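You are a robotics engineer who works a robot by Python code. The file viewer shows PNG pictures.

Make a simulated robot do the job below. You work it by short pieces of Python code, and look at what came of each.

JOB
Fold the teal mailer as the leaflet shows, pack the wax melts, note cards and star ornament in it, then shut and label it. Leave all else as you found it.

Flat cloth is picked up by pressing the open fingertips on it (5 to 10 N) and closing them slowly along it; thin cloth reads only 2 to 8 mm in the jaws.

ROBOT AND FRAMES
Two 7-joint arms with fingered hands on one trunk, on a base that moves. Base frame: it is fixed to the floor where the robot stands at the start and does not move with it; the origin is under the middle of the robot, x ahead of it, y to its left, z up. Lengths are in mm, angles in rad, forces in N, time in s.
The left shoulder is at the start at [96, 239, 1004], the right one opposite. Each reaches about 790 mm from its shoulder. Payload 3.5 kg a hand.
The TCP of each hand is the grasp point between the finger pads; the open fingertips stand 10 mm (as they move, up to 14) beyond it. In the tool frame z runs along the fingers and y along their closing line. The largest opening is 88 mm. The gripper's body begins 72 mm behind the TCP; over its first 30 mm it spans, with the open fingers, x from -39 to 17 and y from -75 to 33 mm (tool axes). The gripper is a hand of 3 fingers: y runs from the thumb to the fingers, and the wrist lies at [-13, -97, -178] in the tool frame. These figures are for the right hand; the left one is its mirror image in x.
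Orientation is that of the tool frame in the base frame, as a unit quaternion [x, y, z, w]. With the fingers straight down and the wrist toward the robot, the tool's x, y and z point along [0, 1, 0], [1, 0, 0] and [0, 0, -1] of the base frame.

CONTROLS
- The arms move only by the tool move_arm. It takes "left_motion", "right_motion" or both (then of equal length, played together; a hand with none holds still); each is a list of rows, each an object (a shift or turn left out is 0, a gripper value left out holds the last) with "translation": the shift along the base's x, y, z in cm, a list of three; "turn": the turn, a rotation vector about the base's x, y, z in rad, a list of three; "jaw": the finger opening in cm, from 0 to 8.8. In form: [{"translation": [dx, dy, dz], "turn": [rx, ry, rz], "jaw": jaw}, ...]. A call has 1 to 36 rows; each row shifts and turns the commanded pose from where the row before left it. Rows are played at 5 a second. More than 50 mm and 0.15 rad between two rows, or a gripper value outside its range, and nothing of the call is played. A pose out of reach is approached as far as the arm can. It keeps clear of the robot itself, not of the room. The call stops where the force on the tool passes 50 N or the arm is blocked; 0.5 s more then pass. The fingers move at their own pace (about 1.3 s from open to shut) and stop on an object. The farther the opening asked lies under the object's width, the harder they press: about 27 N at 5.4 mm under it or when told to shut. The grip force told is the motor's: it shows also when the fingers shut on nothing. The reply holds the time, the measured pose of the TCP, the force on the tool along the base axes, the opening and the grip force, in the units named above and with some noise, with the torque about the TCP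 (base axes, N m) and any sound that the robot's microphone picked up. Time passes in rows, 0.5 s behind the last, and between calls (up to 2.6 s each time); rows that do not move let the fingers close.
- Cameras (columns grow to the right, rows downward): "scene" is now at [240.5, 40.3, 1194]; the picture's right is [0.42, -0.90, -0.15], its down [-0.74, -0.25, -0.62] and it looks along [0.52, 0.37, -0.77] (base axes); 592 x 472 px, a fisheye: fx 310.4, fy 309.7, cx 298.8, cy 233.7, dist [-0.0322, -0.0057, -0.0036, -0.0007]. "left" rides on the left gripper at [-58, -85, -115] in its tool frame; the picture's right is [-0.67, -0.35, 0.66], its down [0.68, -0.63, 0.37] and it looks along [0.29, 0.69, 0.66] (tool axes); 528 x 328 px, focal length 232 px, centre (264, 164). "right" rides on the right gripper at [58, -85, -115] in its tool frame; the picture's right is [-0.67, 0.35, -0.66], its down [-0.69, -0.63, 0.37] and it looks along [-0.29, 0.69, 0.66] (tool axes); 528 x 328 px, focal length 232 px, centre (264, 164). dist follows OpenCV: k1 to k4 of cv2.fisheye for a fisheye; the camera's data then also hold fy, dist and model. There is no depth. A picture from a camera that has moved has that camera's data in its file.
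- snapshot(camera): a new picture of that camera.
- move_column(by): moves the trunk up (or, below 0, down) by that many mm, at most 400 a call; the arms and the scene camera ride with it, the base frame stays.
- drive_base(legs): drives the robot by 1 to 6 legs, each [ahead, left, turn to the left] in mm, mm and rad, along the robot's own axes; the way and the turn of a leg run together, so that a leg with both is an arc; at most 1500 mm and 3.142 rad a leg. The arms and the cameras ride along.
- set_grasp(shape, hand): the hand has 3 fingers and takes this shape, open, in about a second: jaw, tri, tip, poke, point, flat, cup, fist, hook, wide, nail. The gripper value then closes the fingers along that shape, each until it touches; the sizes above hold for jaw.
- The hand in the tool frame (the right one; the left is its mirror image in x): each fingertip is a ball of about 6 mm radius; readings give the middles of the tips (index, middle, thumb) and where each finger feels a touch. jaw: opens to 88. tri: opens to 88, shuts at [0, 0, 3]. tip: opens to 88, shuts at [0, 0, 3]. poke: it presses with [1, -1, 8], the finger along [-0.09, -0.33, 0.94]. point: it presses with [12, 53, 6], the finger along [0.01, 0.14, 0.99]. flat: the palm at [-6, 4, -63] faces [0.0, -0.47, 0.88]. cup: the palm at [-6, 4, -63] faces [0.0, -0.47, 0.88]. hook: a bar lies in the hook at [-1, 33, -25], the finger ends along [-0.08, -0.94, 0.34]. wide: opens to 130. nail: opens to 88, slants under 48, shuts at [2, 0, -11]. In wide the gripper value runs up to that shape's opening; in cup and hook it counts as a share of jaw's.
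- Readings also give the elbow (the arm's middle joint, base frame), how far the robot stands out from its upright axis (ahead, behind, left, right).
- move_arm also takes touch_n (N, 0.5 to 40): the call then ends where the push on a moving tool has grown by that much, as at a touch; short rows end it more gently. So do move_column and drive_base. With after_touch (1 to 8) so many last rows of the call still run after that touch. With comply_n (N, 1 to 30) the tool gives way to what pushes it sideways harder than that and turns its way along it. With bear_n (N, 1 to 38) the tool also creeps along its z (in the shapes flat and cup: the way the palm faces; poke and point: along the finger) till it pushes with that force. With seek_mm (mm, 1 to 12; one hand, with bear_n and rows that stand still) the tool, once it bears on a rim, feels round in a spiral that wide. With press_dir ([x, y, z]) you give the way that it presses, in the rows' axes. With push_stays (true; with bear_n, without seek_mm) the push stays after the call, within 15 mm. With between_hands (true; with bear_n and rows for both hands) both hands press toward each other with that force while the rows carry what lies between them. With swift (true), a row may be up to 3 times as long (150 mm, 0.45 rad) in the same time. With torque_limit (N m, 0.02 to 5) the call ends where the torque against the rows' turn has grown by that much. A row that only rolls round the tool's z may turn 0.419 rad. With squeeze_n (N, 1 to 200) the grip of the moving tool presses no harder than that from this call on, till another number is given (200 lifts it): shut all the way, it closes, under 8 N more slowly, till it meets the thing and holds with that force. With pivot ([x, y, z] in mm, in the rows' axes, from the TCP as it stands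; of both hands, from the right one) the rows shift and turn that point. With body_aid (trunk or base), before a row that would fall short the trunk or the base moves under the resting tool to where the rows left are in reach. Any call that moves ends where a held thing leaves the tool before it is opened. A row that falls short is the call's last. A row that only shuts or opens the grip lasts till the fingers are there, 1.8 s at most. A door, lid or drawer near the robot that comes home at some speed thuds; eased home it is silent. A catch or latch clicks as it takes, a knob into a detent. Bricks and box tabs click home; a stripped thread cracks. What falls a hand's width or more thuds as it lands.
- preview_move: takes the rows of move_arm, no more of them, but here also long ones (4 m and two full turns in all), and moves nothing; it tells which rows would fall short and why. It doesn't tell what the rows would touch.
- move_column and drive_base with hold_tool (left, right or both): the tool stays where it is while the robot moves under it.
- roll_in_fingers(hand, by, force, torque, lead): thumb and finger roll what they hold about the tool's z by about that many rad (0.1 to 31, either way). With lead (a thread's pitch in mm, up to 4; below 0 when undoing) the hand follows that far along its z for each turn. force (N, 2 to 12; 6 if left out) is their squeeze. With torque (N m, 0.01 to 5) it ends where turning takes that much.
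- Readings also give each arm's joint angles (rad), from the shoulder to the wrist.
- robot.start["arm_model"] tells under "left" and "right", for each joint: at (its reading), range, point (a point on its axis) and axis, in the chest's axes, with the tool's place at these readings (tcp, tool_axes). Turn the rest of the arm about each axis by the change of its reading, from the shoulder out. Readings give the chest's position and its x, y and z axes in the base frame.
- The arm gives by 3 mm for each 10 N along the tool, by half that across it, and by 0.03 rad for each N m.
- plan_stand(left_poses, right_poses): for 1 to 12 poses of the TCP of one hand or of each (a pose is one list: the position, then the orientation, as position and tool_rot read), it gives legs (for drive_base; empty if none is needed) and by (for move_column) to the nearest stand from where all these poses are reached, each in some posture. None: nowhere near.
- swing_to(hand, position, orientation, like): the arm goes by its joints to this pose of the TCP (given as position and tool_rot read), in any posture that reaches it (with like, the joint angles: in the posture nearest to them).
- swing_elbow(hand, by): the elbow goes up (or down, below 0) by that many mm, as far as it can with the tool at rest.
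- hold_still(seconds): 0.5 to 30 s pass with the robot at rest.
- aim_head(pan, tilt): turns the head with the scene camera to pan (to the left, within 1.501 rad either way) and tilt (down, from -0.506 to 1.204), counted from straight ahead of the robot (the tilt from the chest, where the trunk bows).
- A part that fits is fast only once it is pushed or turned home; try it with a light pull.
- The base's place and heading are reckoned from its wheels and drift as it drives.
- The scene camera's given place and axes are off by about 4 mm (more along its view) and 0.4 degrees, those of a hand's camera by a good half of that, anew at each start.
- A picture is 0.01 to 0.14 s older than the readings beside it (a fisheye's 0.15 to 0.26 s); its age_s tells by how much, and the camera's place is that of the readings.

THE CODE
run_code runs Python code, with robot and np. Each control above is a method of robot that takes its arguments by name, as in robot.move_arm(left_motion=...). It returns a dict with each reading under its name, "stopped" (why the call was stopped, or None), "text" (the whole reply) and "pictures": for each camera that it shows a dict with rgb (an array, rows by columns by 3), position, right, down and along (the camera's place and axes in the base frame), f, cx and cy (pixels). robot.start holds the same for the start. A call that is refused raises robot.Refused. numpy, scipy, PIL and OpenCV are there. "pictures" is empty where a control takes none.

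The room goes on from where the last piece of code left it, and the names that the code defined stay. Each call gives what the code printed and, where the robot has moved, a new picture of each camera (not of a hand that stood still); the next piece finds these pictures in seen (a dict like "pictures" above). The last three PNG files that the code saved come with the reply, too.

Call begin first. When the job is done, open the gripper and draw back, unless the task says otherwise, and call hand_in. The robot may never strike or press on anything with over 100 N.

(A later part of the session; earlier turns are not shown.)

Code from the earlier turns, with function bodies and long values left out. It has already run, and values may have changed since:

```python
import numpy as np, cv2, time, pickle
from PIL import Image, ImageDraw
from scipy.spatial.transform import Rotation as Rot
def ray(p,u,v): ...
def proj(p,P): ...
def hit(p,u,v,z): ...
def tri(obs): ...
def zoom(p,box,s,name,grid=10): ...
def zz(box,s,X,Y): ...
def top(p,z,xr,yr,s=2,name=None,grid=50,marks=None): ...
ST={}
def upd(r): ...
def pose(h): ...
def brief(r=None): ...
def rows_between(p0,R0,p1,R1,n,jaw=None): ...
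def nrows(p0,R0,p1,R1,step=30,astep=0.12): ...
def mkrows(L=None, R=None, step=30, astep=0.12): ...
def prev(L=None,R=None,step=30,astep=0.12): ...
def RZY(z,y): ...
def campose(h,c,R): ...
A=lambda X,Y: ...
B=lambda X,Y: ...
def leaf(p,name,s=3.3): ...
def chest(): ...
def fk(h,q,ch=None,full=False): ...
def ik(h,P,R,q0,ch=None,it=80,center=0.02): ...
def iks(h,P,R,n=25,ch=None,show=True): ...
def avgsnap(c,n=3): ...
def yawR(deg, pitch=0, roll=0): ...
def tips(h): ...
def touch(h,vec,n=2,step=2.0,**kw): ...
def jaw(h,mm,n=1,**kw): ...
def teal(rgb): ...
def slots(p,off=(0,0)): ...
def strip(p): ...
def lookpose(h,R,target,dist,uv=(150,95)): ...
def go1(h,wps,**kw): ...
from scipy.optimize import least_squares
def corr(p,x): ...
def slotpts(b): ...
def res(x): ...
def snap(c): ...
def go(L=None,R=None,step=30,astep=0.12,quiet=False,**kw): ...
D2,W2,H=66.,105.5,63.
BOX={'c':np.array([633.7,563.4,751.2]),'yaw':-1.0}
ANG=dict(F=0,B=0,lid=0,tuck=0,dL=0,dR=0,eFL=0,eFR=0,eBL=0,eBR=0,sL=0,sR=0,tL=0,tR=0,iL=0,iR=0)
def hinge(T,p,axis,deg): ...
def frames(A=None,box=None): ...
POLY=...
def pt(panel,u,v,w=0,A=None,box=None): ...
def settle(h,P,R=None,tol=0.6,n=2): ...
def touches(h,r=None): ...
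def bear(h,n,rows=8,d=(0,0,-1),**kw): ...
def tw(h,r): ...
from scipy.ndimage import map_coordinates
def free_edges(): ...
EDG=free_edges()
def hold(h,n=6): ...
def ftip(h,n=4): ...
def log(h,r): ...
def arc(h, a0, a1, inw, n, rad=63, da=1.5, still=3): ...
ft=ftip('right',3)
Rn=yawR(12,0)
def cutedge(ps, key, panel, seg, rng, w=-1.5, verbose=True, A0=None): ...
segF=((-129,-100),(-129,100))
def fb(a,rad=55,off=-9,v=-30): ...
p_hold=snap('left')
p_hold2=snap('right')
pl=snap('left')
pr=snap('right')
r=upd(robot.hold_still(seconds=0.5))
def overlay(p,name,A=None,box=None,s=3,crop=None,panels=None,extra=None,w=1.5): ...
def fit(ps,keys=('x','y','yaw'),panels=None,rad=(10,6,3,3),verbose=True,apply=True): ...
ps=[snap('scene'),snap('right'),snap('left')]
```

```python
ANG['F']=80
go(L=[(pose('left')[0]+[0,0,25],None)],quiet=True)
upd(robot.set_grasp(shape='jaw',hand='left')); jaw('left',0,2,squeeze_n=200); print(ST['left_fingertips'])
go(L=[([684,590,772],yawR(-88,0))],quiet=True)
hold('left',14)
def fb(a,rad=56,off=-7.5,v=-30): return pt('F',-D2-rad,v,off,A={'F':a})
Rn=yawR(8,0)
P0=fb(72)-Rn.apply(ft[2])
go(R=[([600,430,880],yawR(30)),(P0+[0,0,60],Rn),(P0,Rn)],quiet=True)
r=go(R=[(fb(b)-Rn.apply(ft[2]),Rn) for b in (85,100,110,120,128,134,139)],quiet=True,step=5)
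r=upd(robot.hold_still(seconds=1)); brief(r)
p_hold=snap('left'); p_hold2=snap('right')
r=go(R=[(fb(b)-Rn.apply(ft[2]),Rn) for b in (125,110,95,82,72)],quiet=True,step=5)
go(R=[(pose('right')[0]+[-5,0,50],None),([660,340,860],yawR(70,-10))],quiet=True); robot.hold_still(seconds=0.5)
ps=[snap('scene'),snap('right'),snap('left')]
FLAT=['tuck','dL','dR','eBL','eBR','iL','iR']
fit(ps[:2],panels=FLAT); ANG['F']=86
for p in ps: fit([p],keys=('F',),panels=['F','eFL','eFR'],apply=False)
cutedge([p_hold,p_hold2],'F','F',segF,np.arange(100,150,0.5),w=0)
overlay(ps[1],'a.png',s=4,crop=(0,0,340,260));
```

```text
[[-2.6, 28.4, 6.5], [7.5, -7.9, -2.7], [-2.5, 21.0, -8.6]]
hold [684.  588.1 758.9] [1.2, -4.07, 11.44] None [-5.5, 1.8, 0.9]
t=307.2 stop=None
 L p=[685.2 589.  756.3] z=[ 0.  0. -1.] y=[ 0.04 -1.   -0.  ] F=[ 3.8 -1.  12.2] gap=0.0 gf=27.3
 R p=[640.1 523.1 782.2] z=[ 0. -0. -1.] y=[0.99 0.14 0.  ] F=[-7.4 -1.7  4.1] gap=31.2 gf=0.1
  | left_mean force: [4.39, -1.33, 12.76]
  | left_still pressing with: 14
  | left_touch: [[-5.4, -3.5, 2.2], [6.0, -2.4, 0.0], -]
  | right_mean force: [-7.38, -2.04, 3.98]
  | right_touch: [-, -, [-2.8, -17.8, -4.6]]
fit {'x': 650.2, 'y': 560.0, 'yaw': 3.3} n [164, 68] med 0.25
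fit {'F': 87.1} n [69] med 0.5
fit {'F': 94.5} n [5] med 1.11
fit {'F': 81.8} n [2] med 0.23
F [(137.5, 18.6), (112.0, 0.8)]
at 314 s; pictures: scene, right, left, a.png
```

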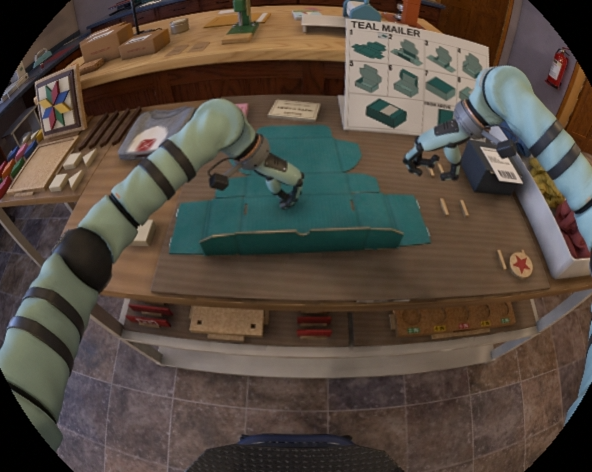

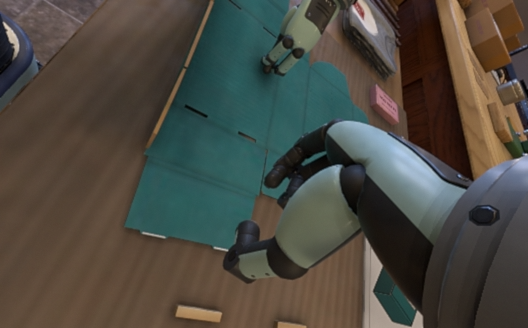

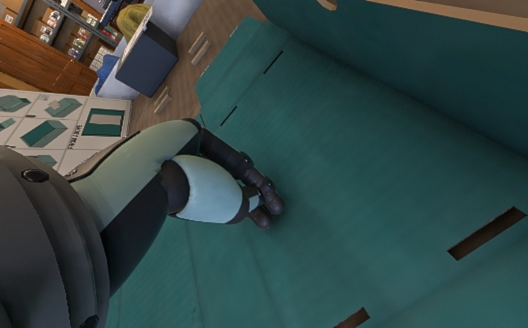

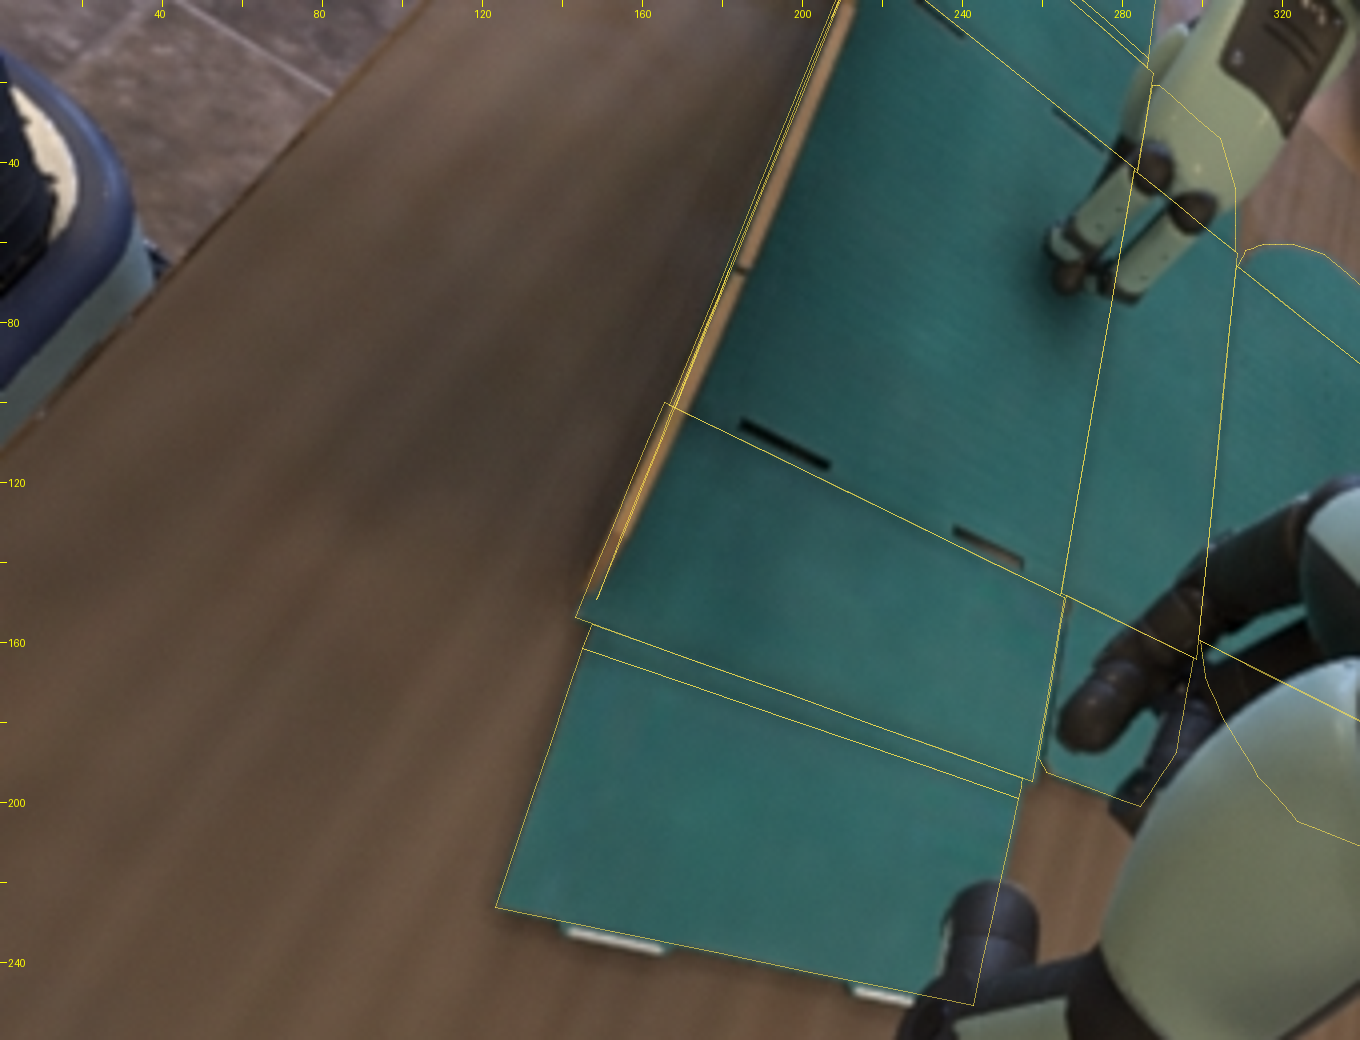

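```python
ANG['F']=88
go(L=[(pose('left')[0]+[0,0,100],None),([640,720,880],yawR(-50))],quiet=True)
e=pt('dR',212,-150); hpt=pt('lid',212,-20); print(e,hpt)
for bx in (170,200):
    ch=(np.array(ST['chest position'])+[bx-ST['robot x, y, heading'][0],0,0],chest()[1])
    for yw in (123,63):
        s=ik('right',e+[-10,15,-5],yawR(yw,6.5),ST['right_joint angles'],ch); print(bx,yw,s)
    print(ik('left',hpt+[0,0,8],yawR(-55),ST['left_joint angles'],ch))
```

```text
[870.38 422.36 750.5 ] [862.97 552.15 750.5 ]
170 123 (array([ 1.56,  0.29,  0.46,  0.4 ,  1.38, -2.43, -1.09]), np.float64(46.820730235762916), 0.14931382569686721, np.float64(0.3648337975267329), array([593.77, 329.29, 933.08]))
170 63 (array([ 1.24,  0.62, -0.46,  1.11,  1.74, -1.4 , -0.32]), np.float64(3.639754730461873e-13), 2.981550905738704e-16, np.float64(1.022189496282214), array([551.23, 231.46, 870.92]))
(array([ 1.49,  0.36, -0.7 ,  0.95,  1.48, -1.31,  0.08]), np.float64(1.9691137908567693e-13), 3.306501157884059e-16, np.float64(0.7641196550316578), array([584.39, 803.7 , 906.43]))
200 123 (array([ 1.57,  0.21,  0.71,  0.44,  1.29, -2.6 , -0.99]), np.float64(20.35453847003046), 0.06992540349028312, np.float64(0.2617598265994201), array([621.8 , 347.66, 927.12]))
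200 63 (array([ 1.17,  0.72, -0.54,  1.31,  1.76, -1.33, -0.22]), np.float64(3.26540580689313e-13), 5.477228630615643e-16, np.float64(1.1015089014971595), array([565.08, 200.24, 868.23]))
(array([ 1.44,  0.46, -0.79,  1.18,  1.49, -1.31,  0.24]), np.float64(1.1368683772161603e-13), 2.0026361161055865e-16, np.float64(0.8576522476237599), array([609.97, 833.74, 899.34]))
at 317 s; pictures: scene, left
```

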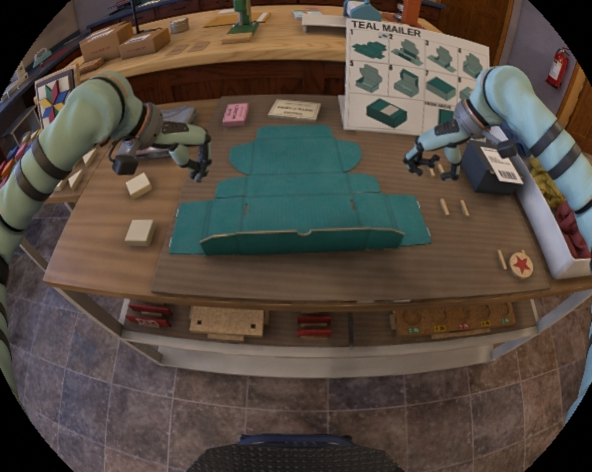

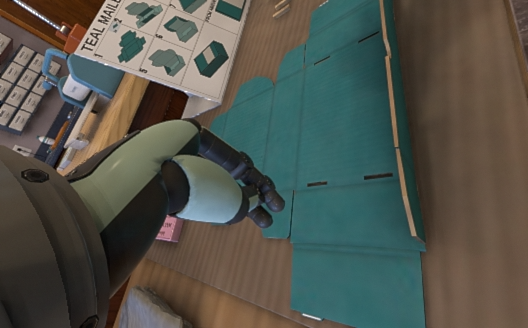

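```python
upd(robot.set_grasp(shape='poke',hand='left'))
RL=yawR(-60,10)
go(L=[([625,565,850],RL),([615,560,766],RL)],quiet=True)
r=go(L=[([590,560,766],RL),([540,558,766],RL)],step=4); print(tw('left',r))
go(L=[([570,560,770],RL),([580,580,860],RL),([600,760,900],yawR(-45))],quiet=True)
r=upd(robot.drive_base(legs=[[125,0,0]])); brief(r); print(r['robot x, y, heading'])
upd(robot.aim_head(pan=0,tilt=0.72)); robot.hold_still(seconds=0.5)
BOX['c'][0]-=50
ps=[snap('scene'),snap('right'),snap('left')]
fit(ps[:1],panels=FLAT,rad=(16,10,6,3,3)); overlay(ps[0],'a.png',crop=(120,110,480,380),s=3.6);
```

```text
t=327.2 stop=None
 L p=[540.3 559.2 767.7] z=[ 0.08 -0.15 -0.99] y=[ 0.49 -0.85  0.17] F=[ 0.4  0.2 -0.3] gap=0.0 gf=0.1
 R p=[660.4 341.1 858.3] z=[-0.07 -0.16 -0.98] y=[ 0.34  0.93 -0.17] F=[-0.1  0.5  0.3] gap=30.2 gf=0.0
  | left_touch: [-, -, [-12.2, -32.6, -51.9]]
  | left joints allow a turn about the tool's z of: [4.712, -1.396]
[None, None, [509.3, 588.7, 813.3]]
t=331.3 stop=None
 L p=[728.8 759.8 898.7] z=[-0. -0. -1.] y=[ 0.71 -0.7  -0.  ] F=[1.6 0.2 0.5] gap=0.0 gf=0.0
 R p=[788.1 342.  857.9] z=[-0.07 -0.17 -0.98] y=[ 0.34  0.92 -0.18] F=[ 0.4  0.  -0.7] gap=30.2 gf=0.1
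[173.3, 563.4, 0.002]
fit {'x': 581.8, 'y': 563.6, 'yaw': 9.1} n [198] med 0.25
at 333 s; pictures: scene, right, left, a.png
```

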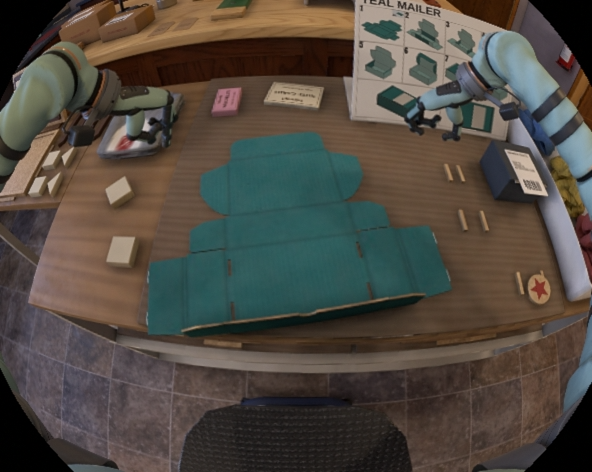

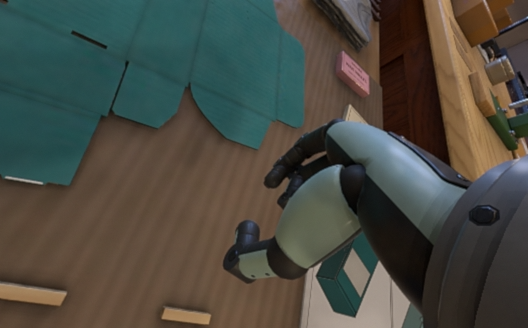

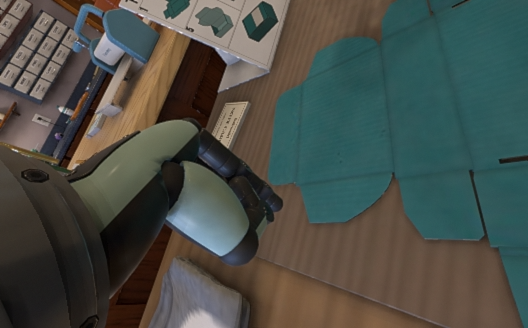

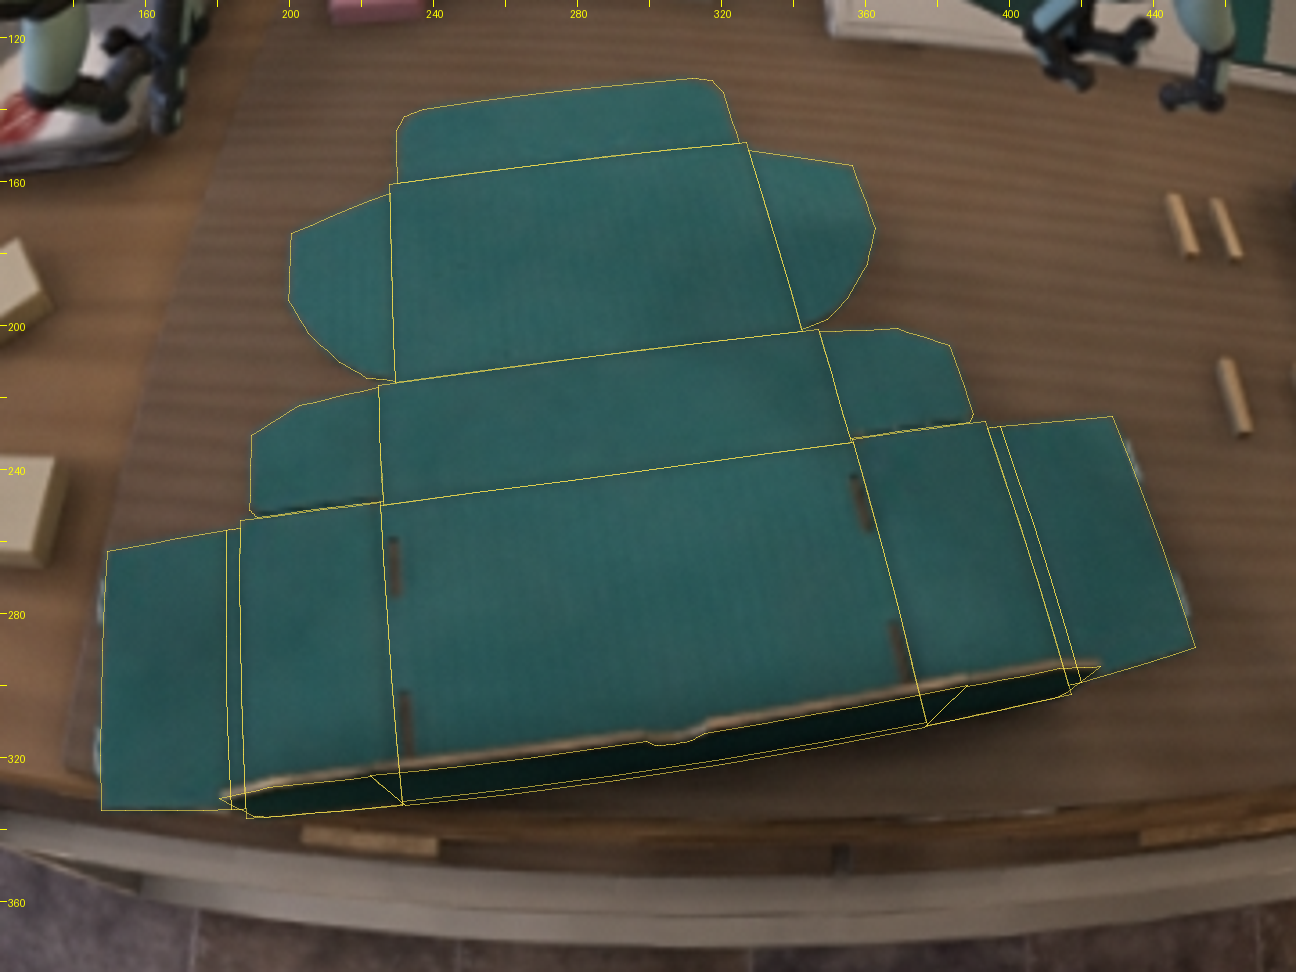

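```python
go(R=[([720,330,900],yawR(50))],quiet=True)
upd(robot.set_grasp(shape='nail',hand='left')); jaw('left',40,3); fl=ftip('left',3); print(fl)
upd(robot.set_grasp(shape='jaw',hand='right'))
def thumb_down(h,xy,R,ft,n=2.5):
    P=np.array([xy[0],xy[1],761])-R.apply(ft[2])
    go1(h,[(P+[0,0,60],R),(P,R)],quiet=True); settle(h,P,R,n=1)
    r=bear(h,n,16); log(h,r); return r
RL=yawR(BOX['yaw']-90-24,6.5)
e=pt('dL',210,161); print(e)
thumb_down('left',e,RL,fl)
r=bear('left',1.5,[{'translation':[0.02,-0.25,0]}]*19+[{}]*2); log('left',r)
ps=[snap('scene'),snap('right')]
BOX['yaw']=1; BOX['c'][1]-=10
fit(ps[:1],panels=FLAT,rad=(16,10,6,3,3)); overlay(ps[0],'a.png',crop=(120,110,480,380),s=3.6);
```

```text
[[ -0.5  27.  -10. ]
 [  8.1  -2.9 -39.3]
 [ -0.7 -26.4 -10.8]]
[763.7  755.78 750.5 ]
[757.6 729.7 746.2] F [-0.05, 0.2, 1.64] tw [None, None, [765.3, 756.1, 748.9]] tl [None, None, [0.7, -27.0, -5.6]] tip [-1.1, -27.0, -11.7] oF [0.11, -0.02, 0.03]
[761.2 682.5 746.7] F [0.62, 0.5, 1.36] tw None tl None tip [-0.6, -26.6, -10.7] oF [-0.01, -0.28, 0.05]
fit {'x': 579.2, 'y': 547.1, 'yaw': 1.8} n [188] med 0.25
at 351 s; pictures: scene, right, left, a.png
```

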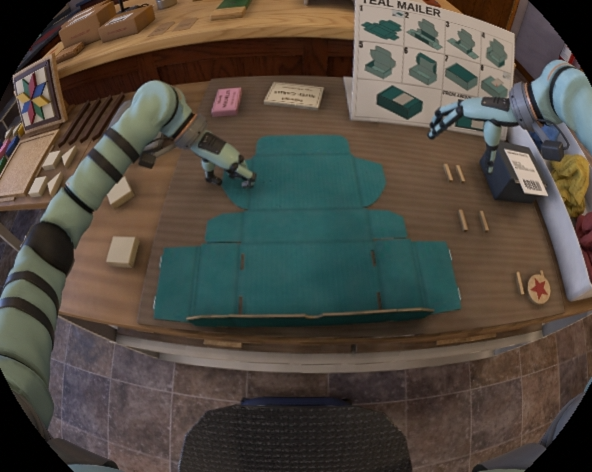

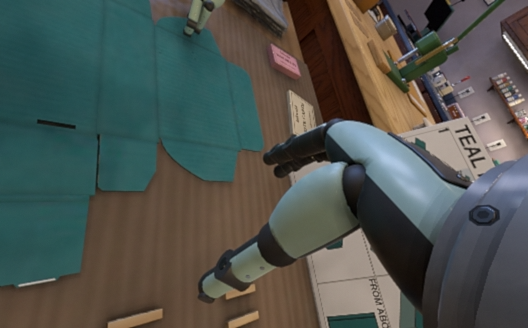

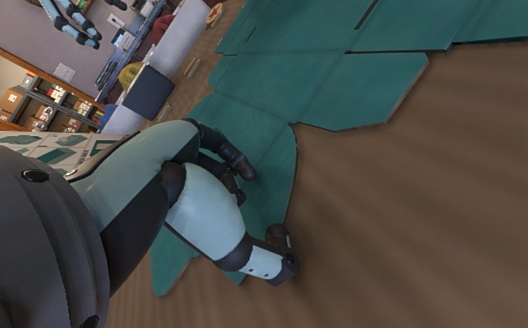

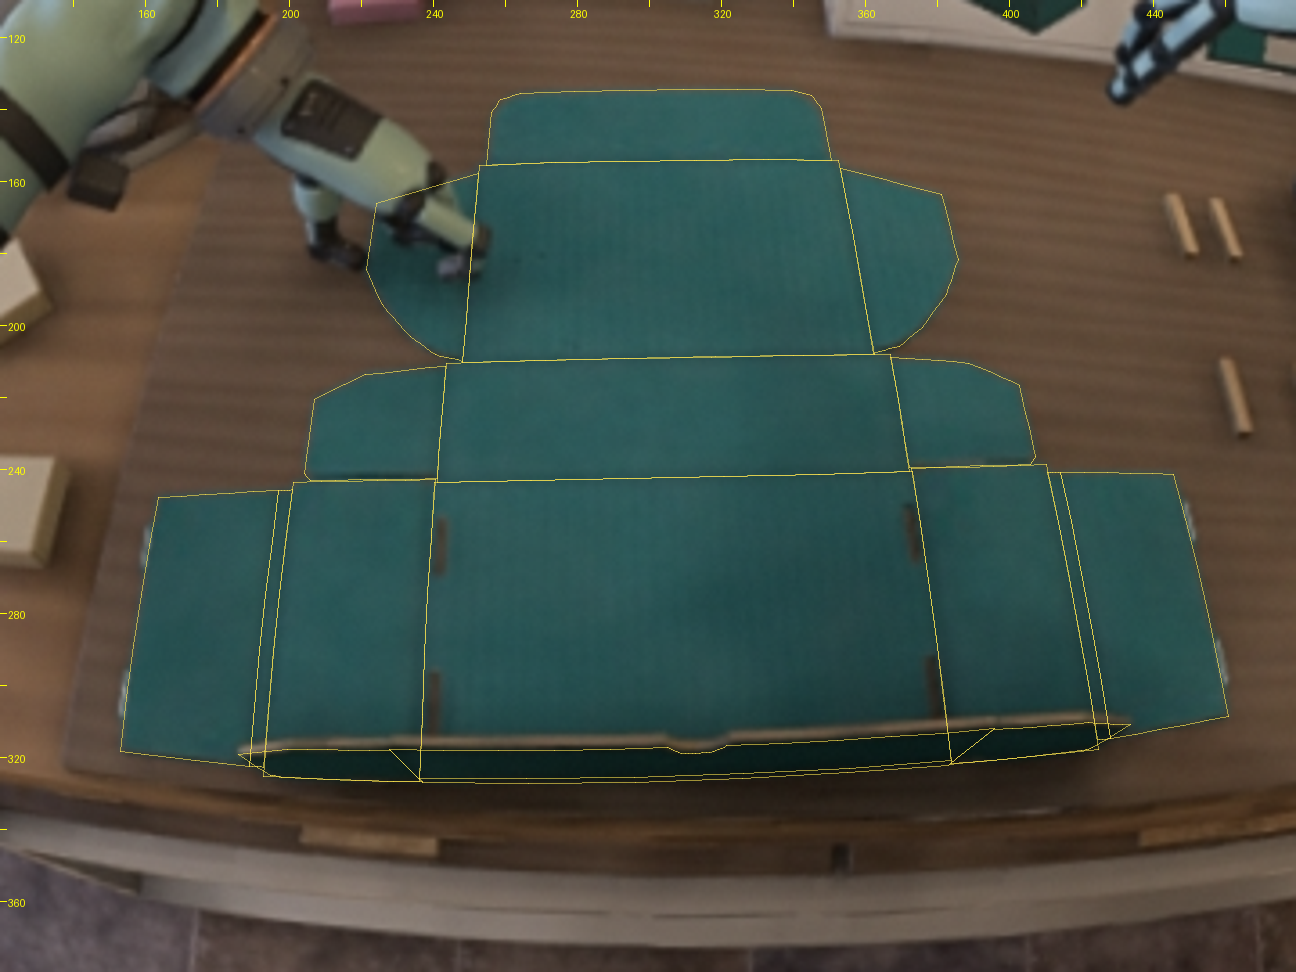

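```python
jaw('right',0,1); print(ST['right_fingertips'])
RR=yawR(65,0); hp=pt('lid',208,-10)
go(R=[([hp[0],hp[1]-30,860],RR),([hp[0],hp[1],775],RR)],quiet=True)
hold('right',13)
go(L=[(pose('left')[0]+[0,5,8],None)],quiet=True)
def edge_catch(h,e,inw,ft,turn,pitch=6.5,push=6.0,above=60):
    inw=np.array(inw,float); hd=np.degrees(np.arctan2(inw[1],inw[0])); R=yawR(hd+turn,pitch)
    xy=e[:2]-9.5*inw[:2]
    P=np.array([xy[0],xy[1],760])-R.apply(ft[2])
    go1(h,[(P+[0,0,above],R),(P,R)] if above else [(P,R)],quiet=True); settle(h,P,R,n=1)
    r=bear(h,3,16); log(h,r)
    for i in range(10):
        r=bear(h,3,[{'translation':(inw*0.06).tolist()}]*2+[{}]*3); f=-np.dot(r[h+'_mean force'],inw)
        if f>push: break
    log(h,r)
    for i in range(4):
        r=bear(h,push,[{'translation':[0,0,0.13]}]+[{}]*3,d=inw.tolist()); log(h,r)
        if -np.dot(r[h+'_mean force'],inw)<2.5: print('lost'); return False
    return True
def bdir(u,v): return Rot.from_euler('z',BOX['yaw'],degrees=True).apply([u,v,0])
inw=bdir(0,-1)
ok=edge_catch('left',pt('dL',208,150),inw,fl,-30,above=0)
zoom(snap('left'),(130,120,430,328),4.5,'a.png');
```

```text
[[5.5, 0.1, 2.2], [-9.0, 0.5, 1.6], [-1.8, 1.5, 0.1]]
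hold [789.4 545.8 760.3] [0.67, -0.01, 11.82] None [5.2, -1.1, 1.9]
[770.6 688.8 747.1] F [0.23, 0.71, 2.03] tw [None, None, [784.8, 713.2, 748.3]] tl [None, None, [1.0, -27.9, -4.3]] tip [-1.4, -26.8, -12.5] oF [0.42, 0.44, 13.31]
[770.7 683.5 747.4] F [2.45, 7.3, 3.2] tw [None, None, [782.9, 704.3, 750.7]] tl [None, None, [0.9, -23.6, -6.0]] tip [-3.2, -26.5, -11.4] oF [-0.31, -1.87, 13.21]
[770.6 683.  747.8] F [0.77, 6.63, 0.09] tw [None, None, [780.4, 704.6, 749.5]] tl [None, None, [-1.5, -23.3, -4.3]] tip [-3.2, -26.5, -11.4] oF [-0.68, -1.83, 13.04]
[769.4 681.2 749. ] F [1.11, 4.94, -0.21] tw [None, None, [778.5, 702.9, 751.4]] tl [None, None, [-2.2, -23.0, -4.9]] tip [-4.3, -26.6, -11.4] oF [-0.79, -1.81, 13.3]
[769.4 682.  749.9] F [1.34, 5.93, 0.06] tw [None, None, [778.8, 703.6, 752.3]] tl [None, None, [-1.9, -23.1, -5.0]] tip [-5.1, -26.8, -11.7] oF [-0.8, -2.22, 13.16]
[769.1 680.8 750.7] F [0.48, 5.19, -0.05] tw [None, None, [778.3, 702.3, 753.1]] tl [None, None, [-2.0, -22.9, -4.9]] tip [-3.6, -27.1, -11.9] oF [-0.99, -2.22, 13.4]
at 386 s; pictures: scene, right, left, a.png
```

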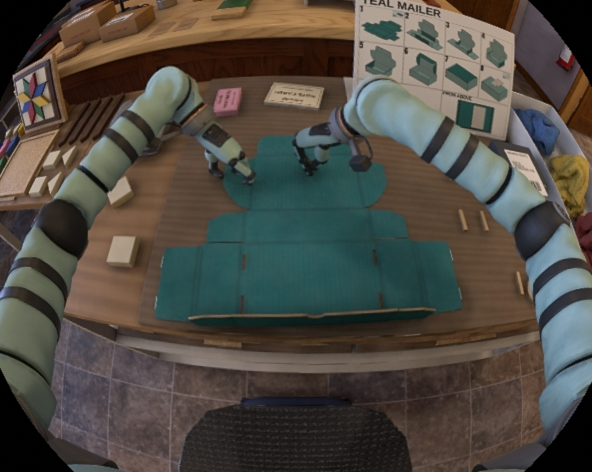

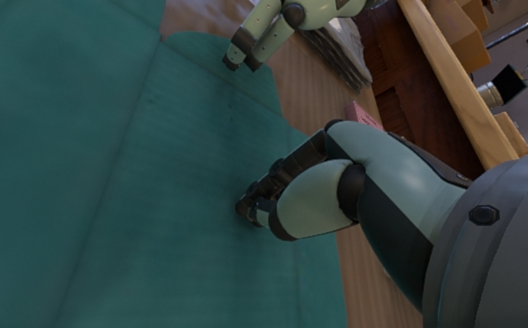

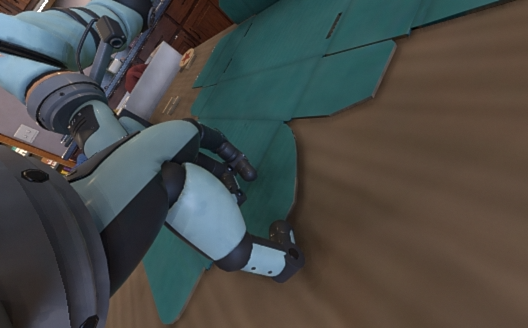

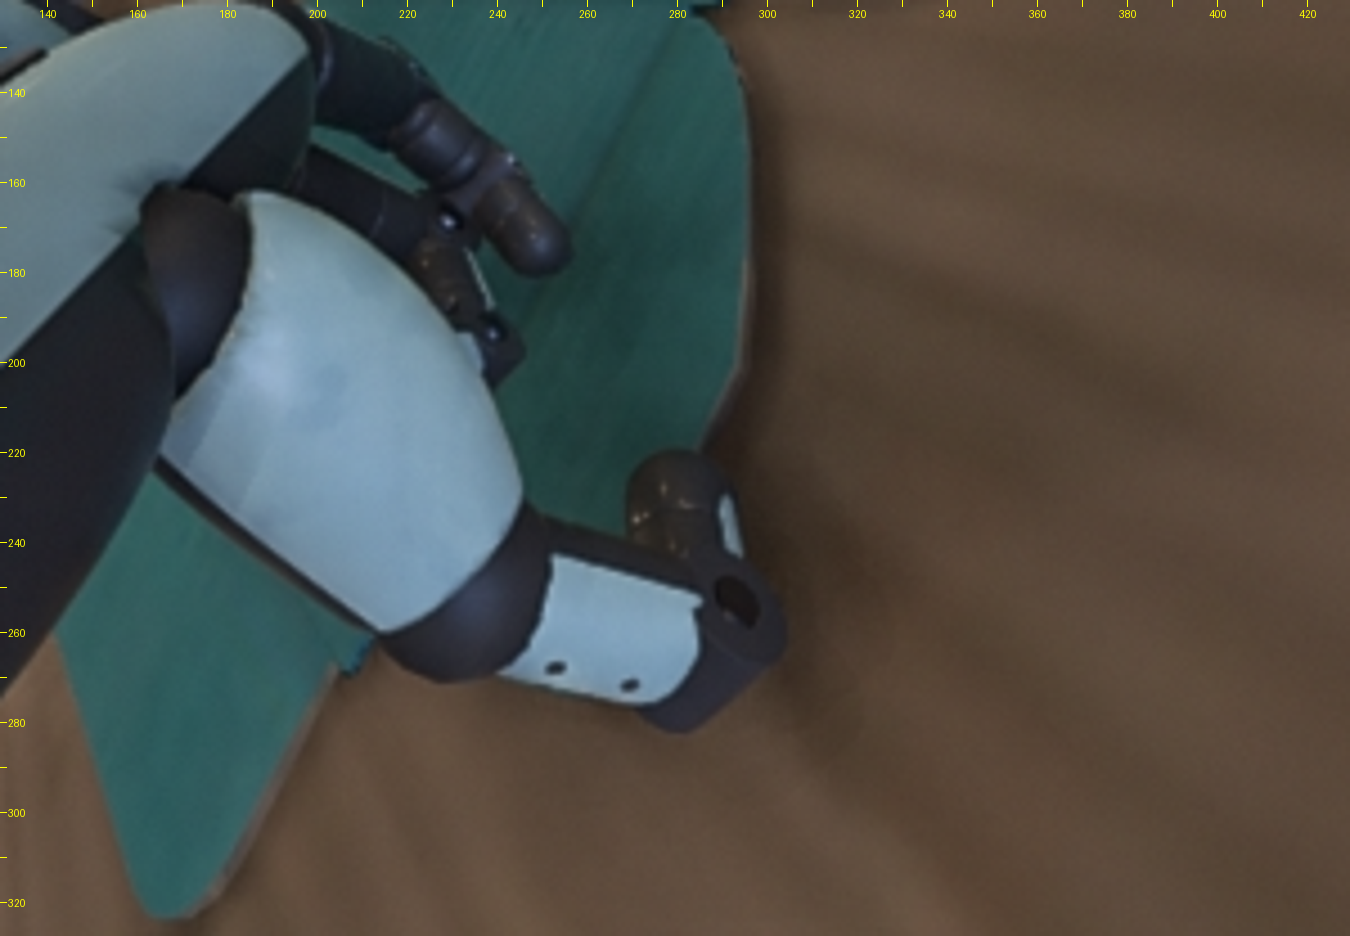

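```python
for a0,a1 in ((4,11),(11,20),(20,30),(30,40),(40,50)):
    r=arc('left',a0,a1,inw,4.5,rad=53.5); print(a1,end=' '); log('left',r)
    if np.linalg.norm(r['left_mean force'])<2: break
p0=pose('left')[0]
go(L=[(p0-inw*22+[0,0,-4],None),(p0-inw*30+[0,0,30],None)],step=8,quiet=True)
go(R=[(pose('right')[0]+[0,0,40],None),([720,400,860],yawR(60))],quiet=True)
robot.hold_still(seconds=0.5)
ps=[snap('scene'),snap('right'),snap('left')]
fit(ps[:1],panels=['tuck','dR','eBL','eBR','iL','iR']); ANG['dL']=30
for p in ps: fit([p],keys=('dL',),panels=['dL'],apply=False)
overlay(ps[2],'a.png',s=2.8);
```

```text
11 [769.8 680.6 758.1] F [-0.32, 4.49, -0.28] tw [None, None, [779.6, 702.6, 760.4]] tl [None, None, [-1.8, -23.6, -5.0]] tip [-3.6, -27.1, -11.9] oF [-0.35, -2.14, 13.05]
20 [768.9 674.3 764.8] F [-0.01, 0.0, 0.34] tw None tl None tip [-1.2, -27.4, -10.7] oF [0.25, -0.28, 12.96]
fit {'x': 578.9, 'y': 545.6, 'yaw': 1.9} n [171] med 0.26
fit {'dL': -0.8} n [22] med 0.25
fit {'dL': -0.1} n [27] med 0.24
fit {'dL': 31.0} n [2] med 0.25
at 394 s; pictures: scene, right, left, a.png
```

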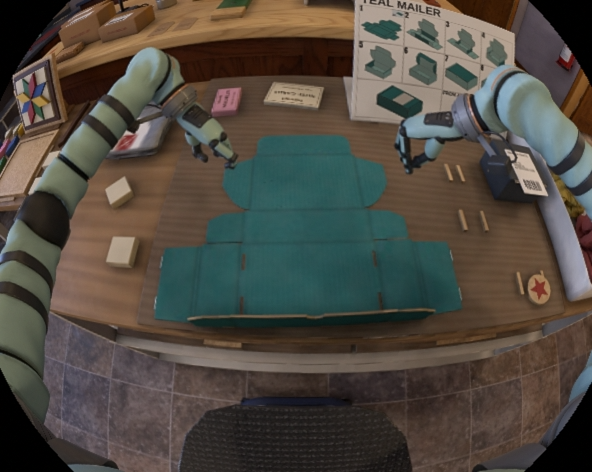

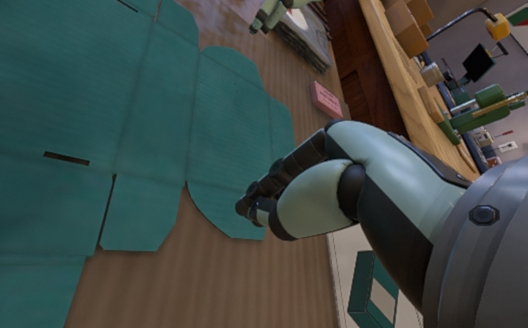

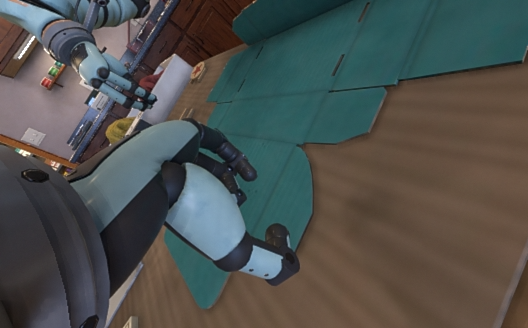

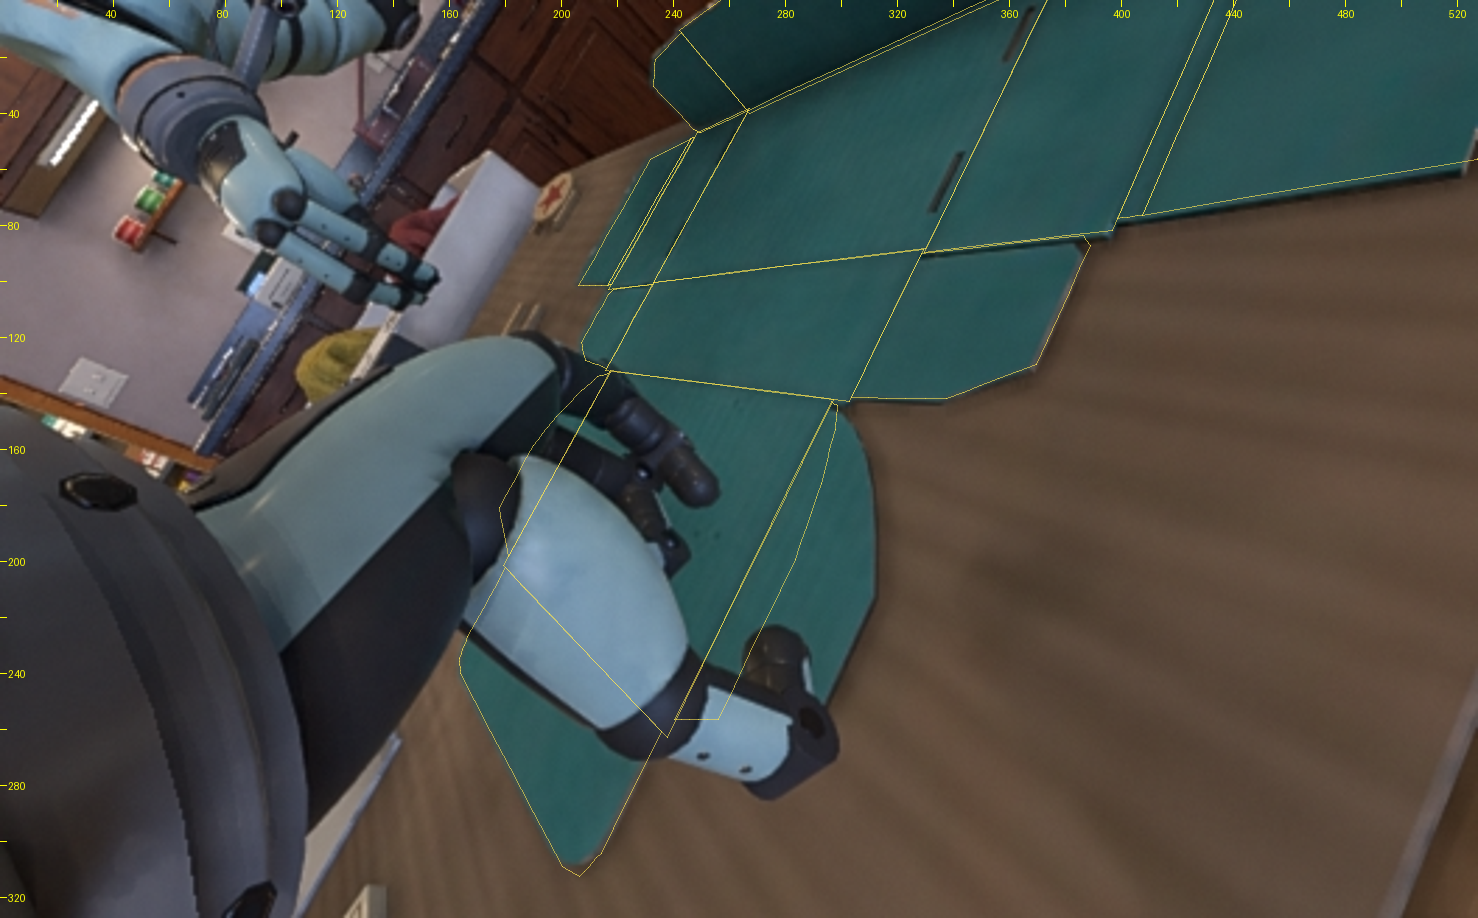

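```python
ANG['dL']=0
hp=pt('lid',208,10)
go(R=[([hp[0],hp[1]-30,830],RR),([hp[0],hp[1],775],RR)],quiet=True)
hold('right',20)
jaw('left',37,3); fl=ftip('left',3)
ok=edge_catch('left',pt('dL',210,150),inw,fl,-24,pitch=5.5,push=9,above=0)
if ok:
  for a0,a1 in ((4,11),(11,18),(18,26),(26,34),(34,42),(42,50)):
    r=arc('left',a0,a1,inw,8.5,rad=53.5); print(a1,end=' '); log('left',r)
    if np.linalg.norm(r['left_mean force'])<3: break
```

```text
hold [787.6 562.9 759.9] [1.15, -0.03, 17.47] None [4.7, -2.8, 1.7]
[773.8 687.2 746.3] F [-0.62, 0.15, 2.11] tw [None, None, [783.6, 711.9, 749.1]] tl [None, None, [-0.1, -26.2, -5.3]] tip [-0.6, -24.9, -11.8] oF [0.69, -0.25, 19.35]
[773.2 681.6 748.2] F [-0.21, 10.52, 3.07] tw [None, None, [781.9, 703.0, 750.2]] tl [None, None, [0.2, -22.8, -4.1]] tip [-4.0, -25.7, -10.9] oF [0.22, -2.96, 19.46]
[774.1 683.6 747.5] F [0.98, 11.38, 0.28] tw [None, None, [782.1, 703.8, 749.8]] tl [None, None, [0.0, -21.4, -4.3]] tip [-2.5, -25.0, -11.5] oF [-0.98, -4.54, 20.14]
[775.1 684.8 748. ] F [1.31, 11.01, -0.51] tw [None, None, [783.9, 702.3, 751.1]] tl [None, None, [1.7, -19.1, -5.0]] tip [-2.2, -24.4, -11.7] oF [-0.89, -4.22, 19.9]
[774.1 683.7 750. ] F [1.01, 6.57, 0.18] tw [None, None, [782.6, 704.3, 752.7]] tl [None, None, [0.2, -21.9, -4.8]] tip [-2.5, -26.1, -11.8] oF [-0.65, -2.56, 20.23]
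[774.6 682.7 750.3] F [2.07, 7.52, -0.08] tw [None, None, [782.0, 703.6, 753.3]] tl [None, None, [-0.9, -21.8, -5.1]] tip [-2.5, -26.1, -11.8] oF [-0.88, -3.47, 20.2]
11 [774.4 680.5 757.4] F [1.91, 8.12, 0.32] tw [None, None, [781.0, 702.4, 760.3]] tl [None, None, [-2.0, -22.4, -5.1]] tip [-4.5, -25.6, -11.7] oF [-1.16, -4.07, 20.32]
18 [775.5 678.2 764.6] F [2.49, 9.61, 1.57] tw [None, None, [781.8, 698.6, 767.1]] tl [None, None, [-1.7, -20.9, -4.5]] tip [-5.0, -25.1, -11.6] oF [-1.37, -4.34, 20.25]
26 [773.4 676.1 770.2] F [0.9, 6.67, 1.51] tw [None, None, [778.9, 698.0, 772.8]] tl [None, None, [-3.0, -22.0, -4.7]] tip [-5.2, -26.6, -12.0] oF [-0.6, -3.62, 19.34]
34 [773.3 673.1 779.9] F [-3.8, 8.91, 4.5] tw [None, None, [782.1, 692.4, 783.2]] tl [None, None, [1.1, -20.8, -5.3]] tip [-2.5, -25.0, -11.9] oF [0.8, -3.6, 19.39]
42 [773.1 649.9 773.6] F [0.24, -0.16, -0.02] tw None tl None tip [-0.9, -24.2, -12.0] oF [-0.36, -1.57, 19.47]
at 434 s; pictures: scene, right, left
```

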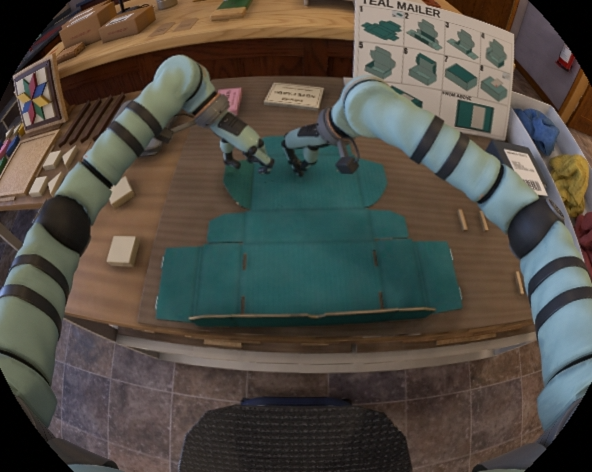

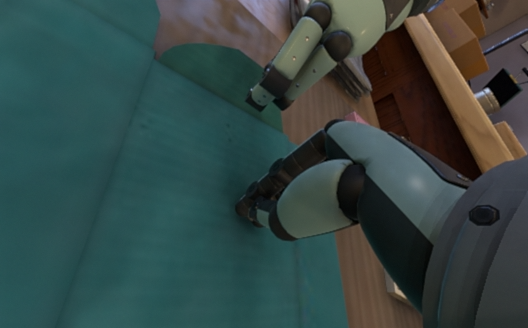

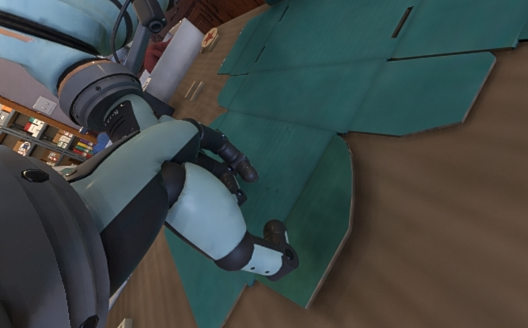

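```python
go(L=[(pose('left')[0]+[0,0,45],None),([770,760,850],yawR(-88,0))],quiet=True)
go(R=[(pose('right')[0]+[0,0,90],None),([640,520,860],yawR(75))],quiet=True)
upd(robot.set_grasp(shape='flat',hand='left')); fl=ftip('left',2); print(fl)
ps=[snap('scene'),snap('left')]
fit(ps[:1],panels=['tuck','dR','eBL','eBR','iL','iR']); ANG['dL']=20
for p in ps: fit([p],keys=('dL',),panels=['dL'],apply=False)
hp=pt('floor',30,15)
go(R=[([hp[0],hp[1],830],yawR(80)),([hp[0],hp[1],775],yawR(80))],quiet=True)
hold('right',14)
overlay(ps[1],'a.png',s=2.8);
```

```text
[[-10.3   81.3  -20.8 ]
 [  9.    88.8  -16.2 ]
 [-34.3   47.35 -39.25]]
fit {'x': 578.4, 'y': 544.2, 'yaw': 1.9} n [154] med 0.26
fit {'dL': 12.4} n [27] med 0.25
fit {'dL': 13.0} n [25] med 0.38
hold [607.6 562.6 761.3] [0.82, -0.36, 12.51] None [5.6, -3.4, 1.8]
at 445 s; pictures: scene, right, left, a.png
```

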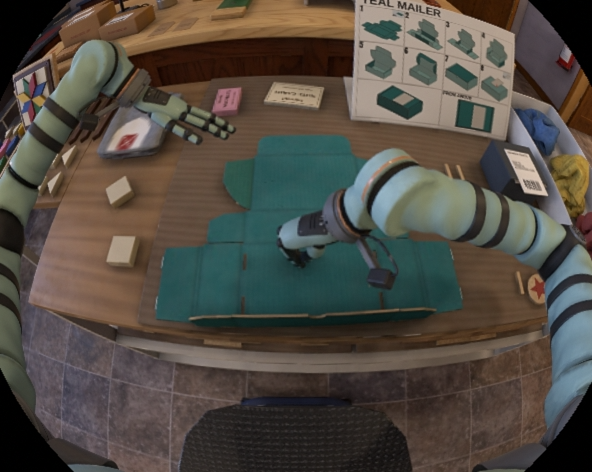

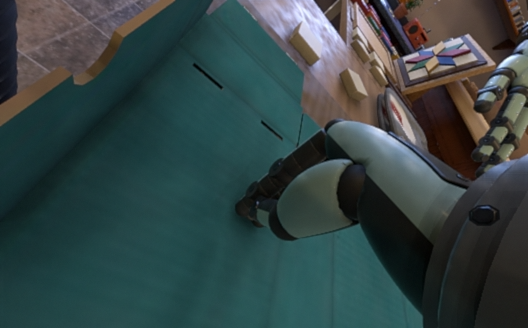

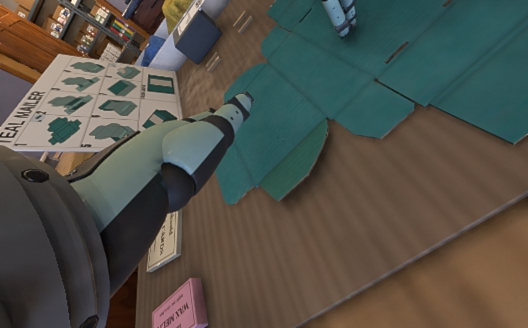

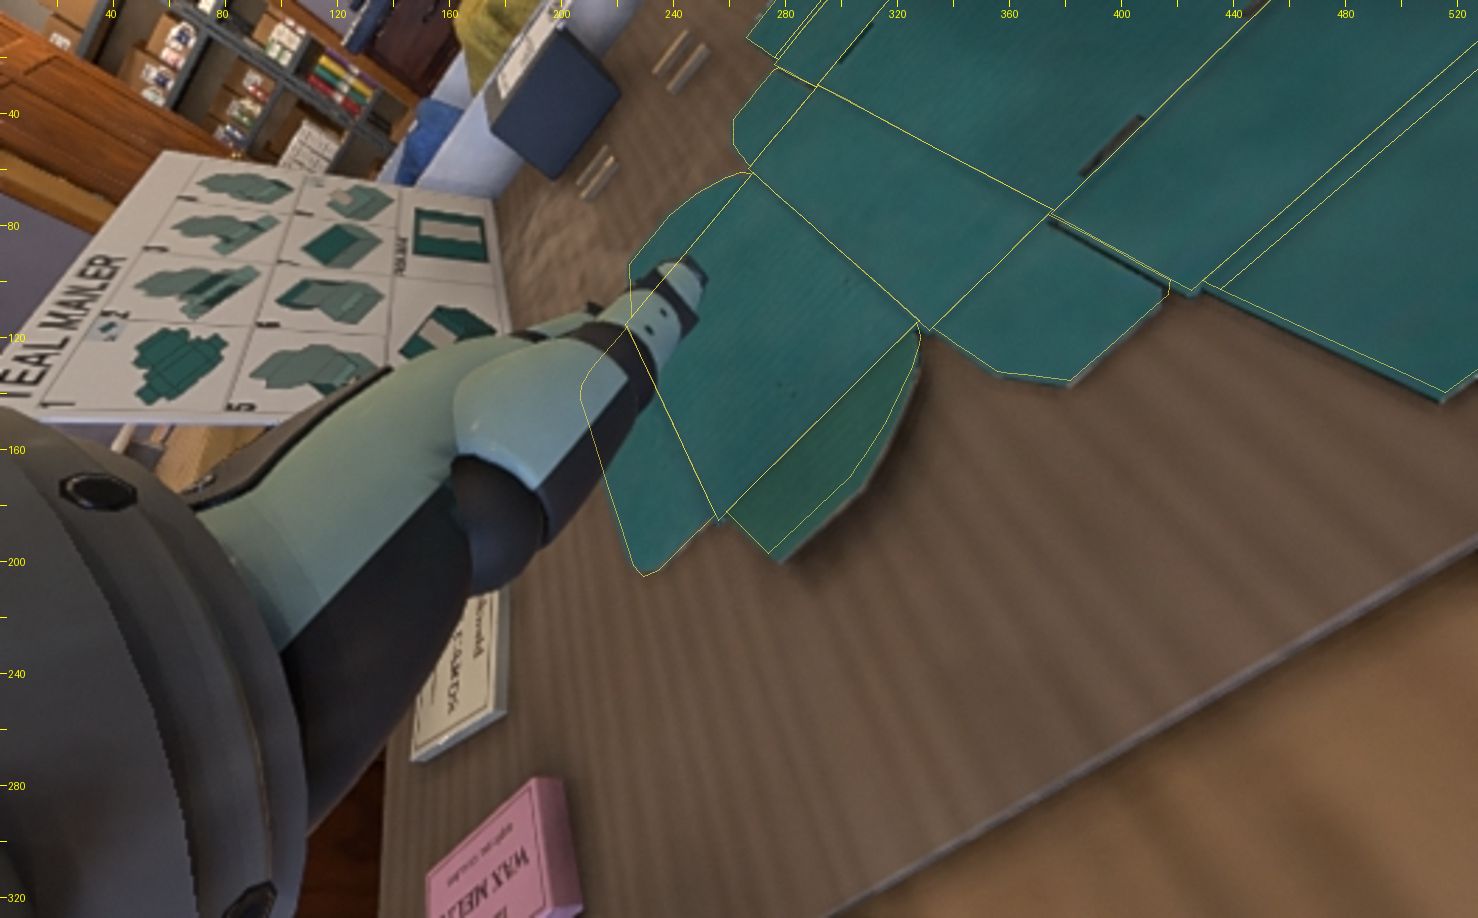

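```python
ANG['dL']=12.5
RL=yawR(BOX['yaw']-90,-3)
m=pt('floor',216,163); m[2]=764
P=m-RL.apply(fl[1]); print(P)
go(L=[(P+[0,0,50],RL),(P,RL)],quiet=True); settle('left',P,RL,n=1)
r=bear('left',1.5,22); print(tips('left'),r.get('left_mean force'),tw('left',r))
inw=bdir(0,-1)
for i in range(5):
    rows=[{'translation':(inw*0.2+[0,0,0.02 if i==0 else 0]).tolist()}]*3+[{}]*3
    r=upd(robot.move_arm(left_motion=rows)); print(tips('left')[1],r.get('left_mean force'),tw('left',r),r.get('right_mean force'))
    if np.dot(r['left_mean force'],-inw)>3: break
zoom(snap('right'),(300,0,528,200),5,'a.png');
```

```text
[776.75 803.63 752.47]
[[770.61 720.86 758.77]
 [790.05 714.73 754.42]
 [745.69 753.56 778.95]] [-0.1, 0.2, 0.1] [None, [789.6, 712.1, 749.7], None]
[788.31 707.02 752.96] [0.19, 0.13, 0.74] [None, [788.3, 707.6, 748.1], None] [0.83, -0.42, 13.16]
[790.04 702.34 753.32] [-0.2, 0.3, 0.9] [None, [790.6, 703.0, 748.4], None] [0.62, 0.15, 13.04]
[790.41 696.63 756.59] [0.38, 2.75, 0.23] [None, [791.0, 698.9, 771.1], None] [0.11, -1.31, 13.09]
[790.95 689.4  753.91] [-0.01, 1.0, 1.04] [None, [790.2, 689.6, 748.8], None] [0.46, -0.6, 13.14]
[790.98 684.92 753.95] [0.1, 2.16, 1.29] [None, [790.5, 684.5, 749.2], None] [0.28, -0.67, 13.21]
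at 460 s; pictures: scene, left, a.png
```

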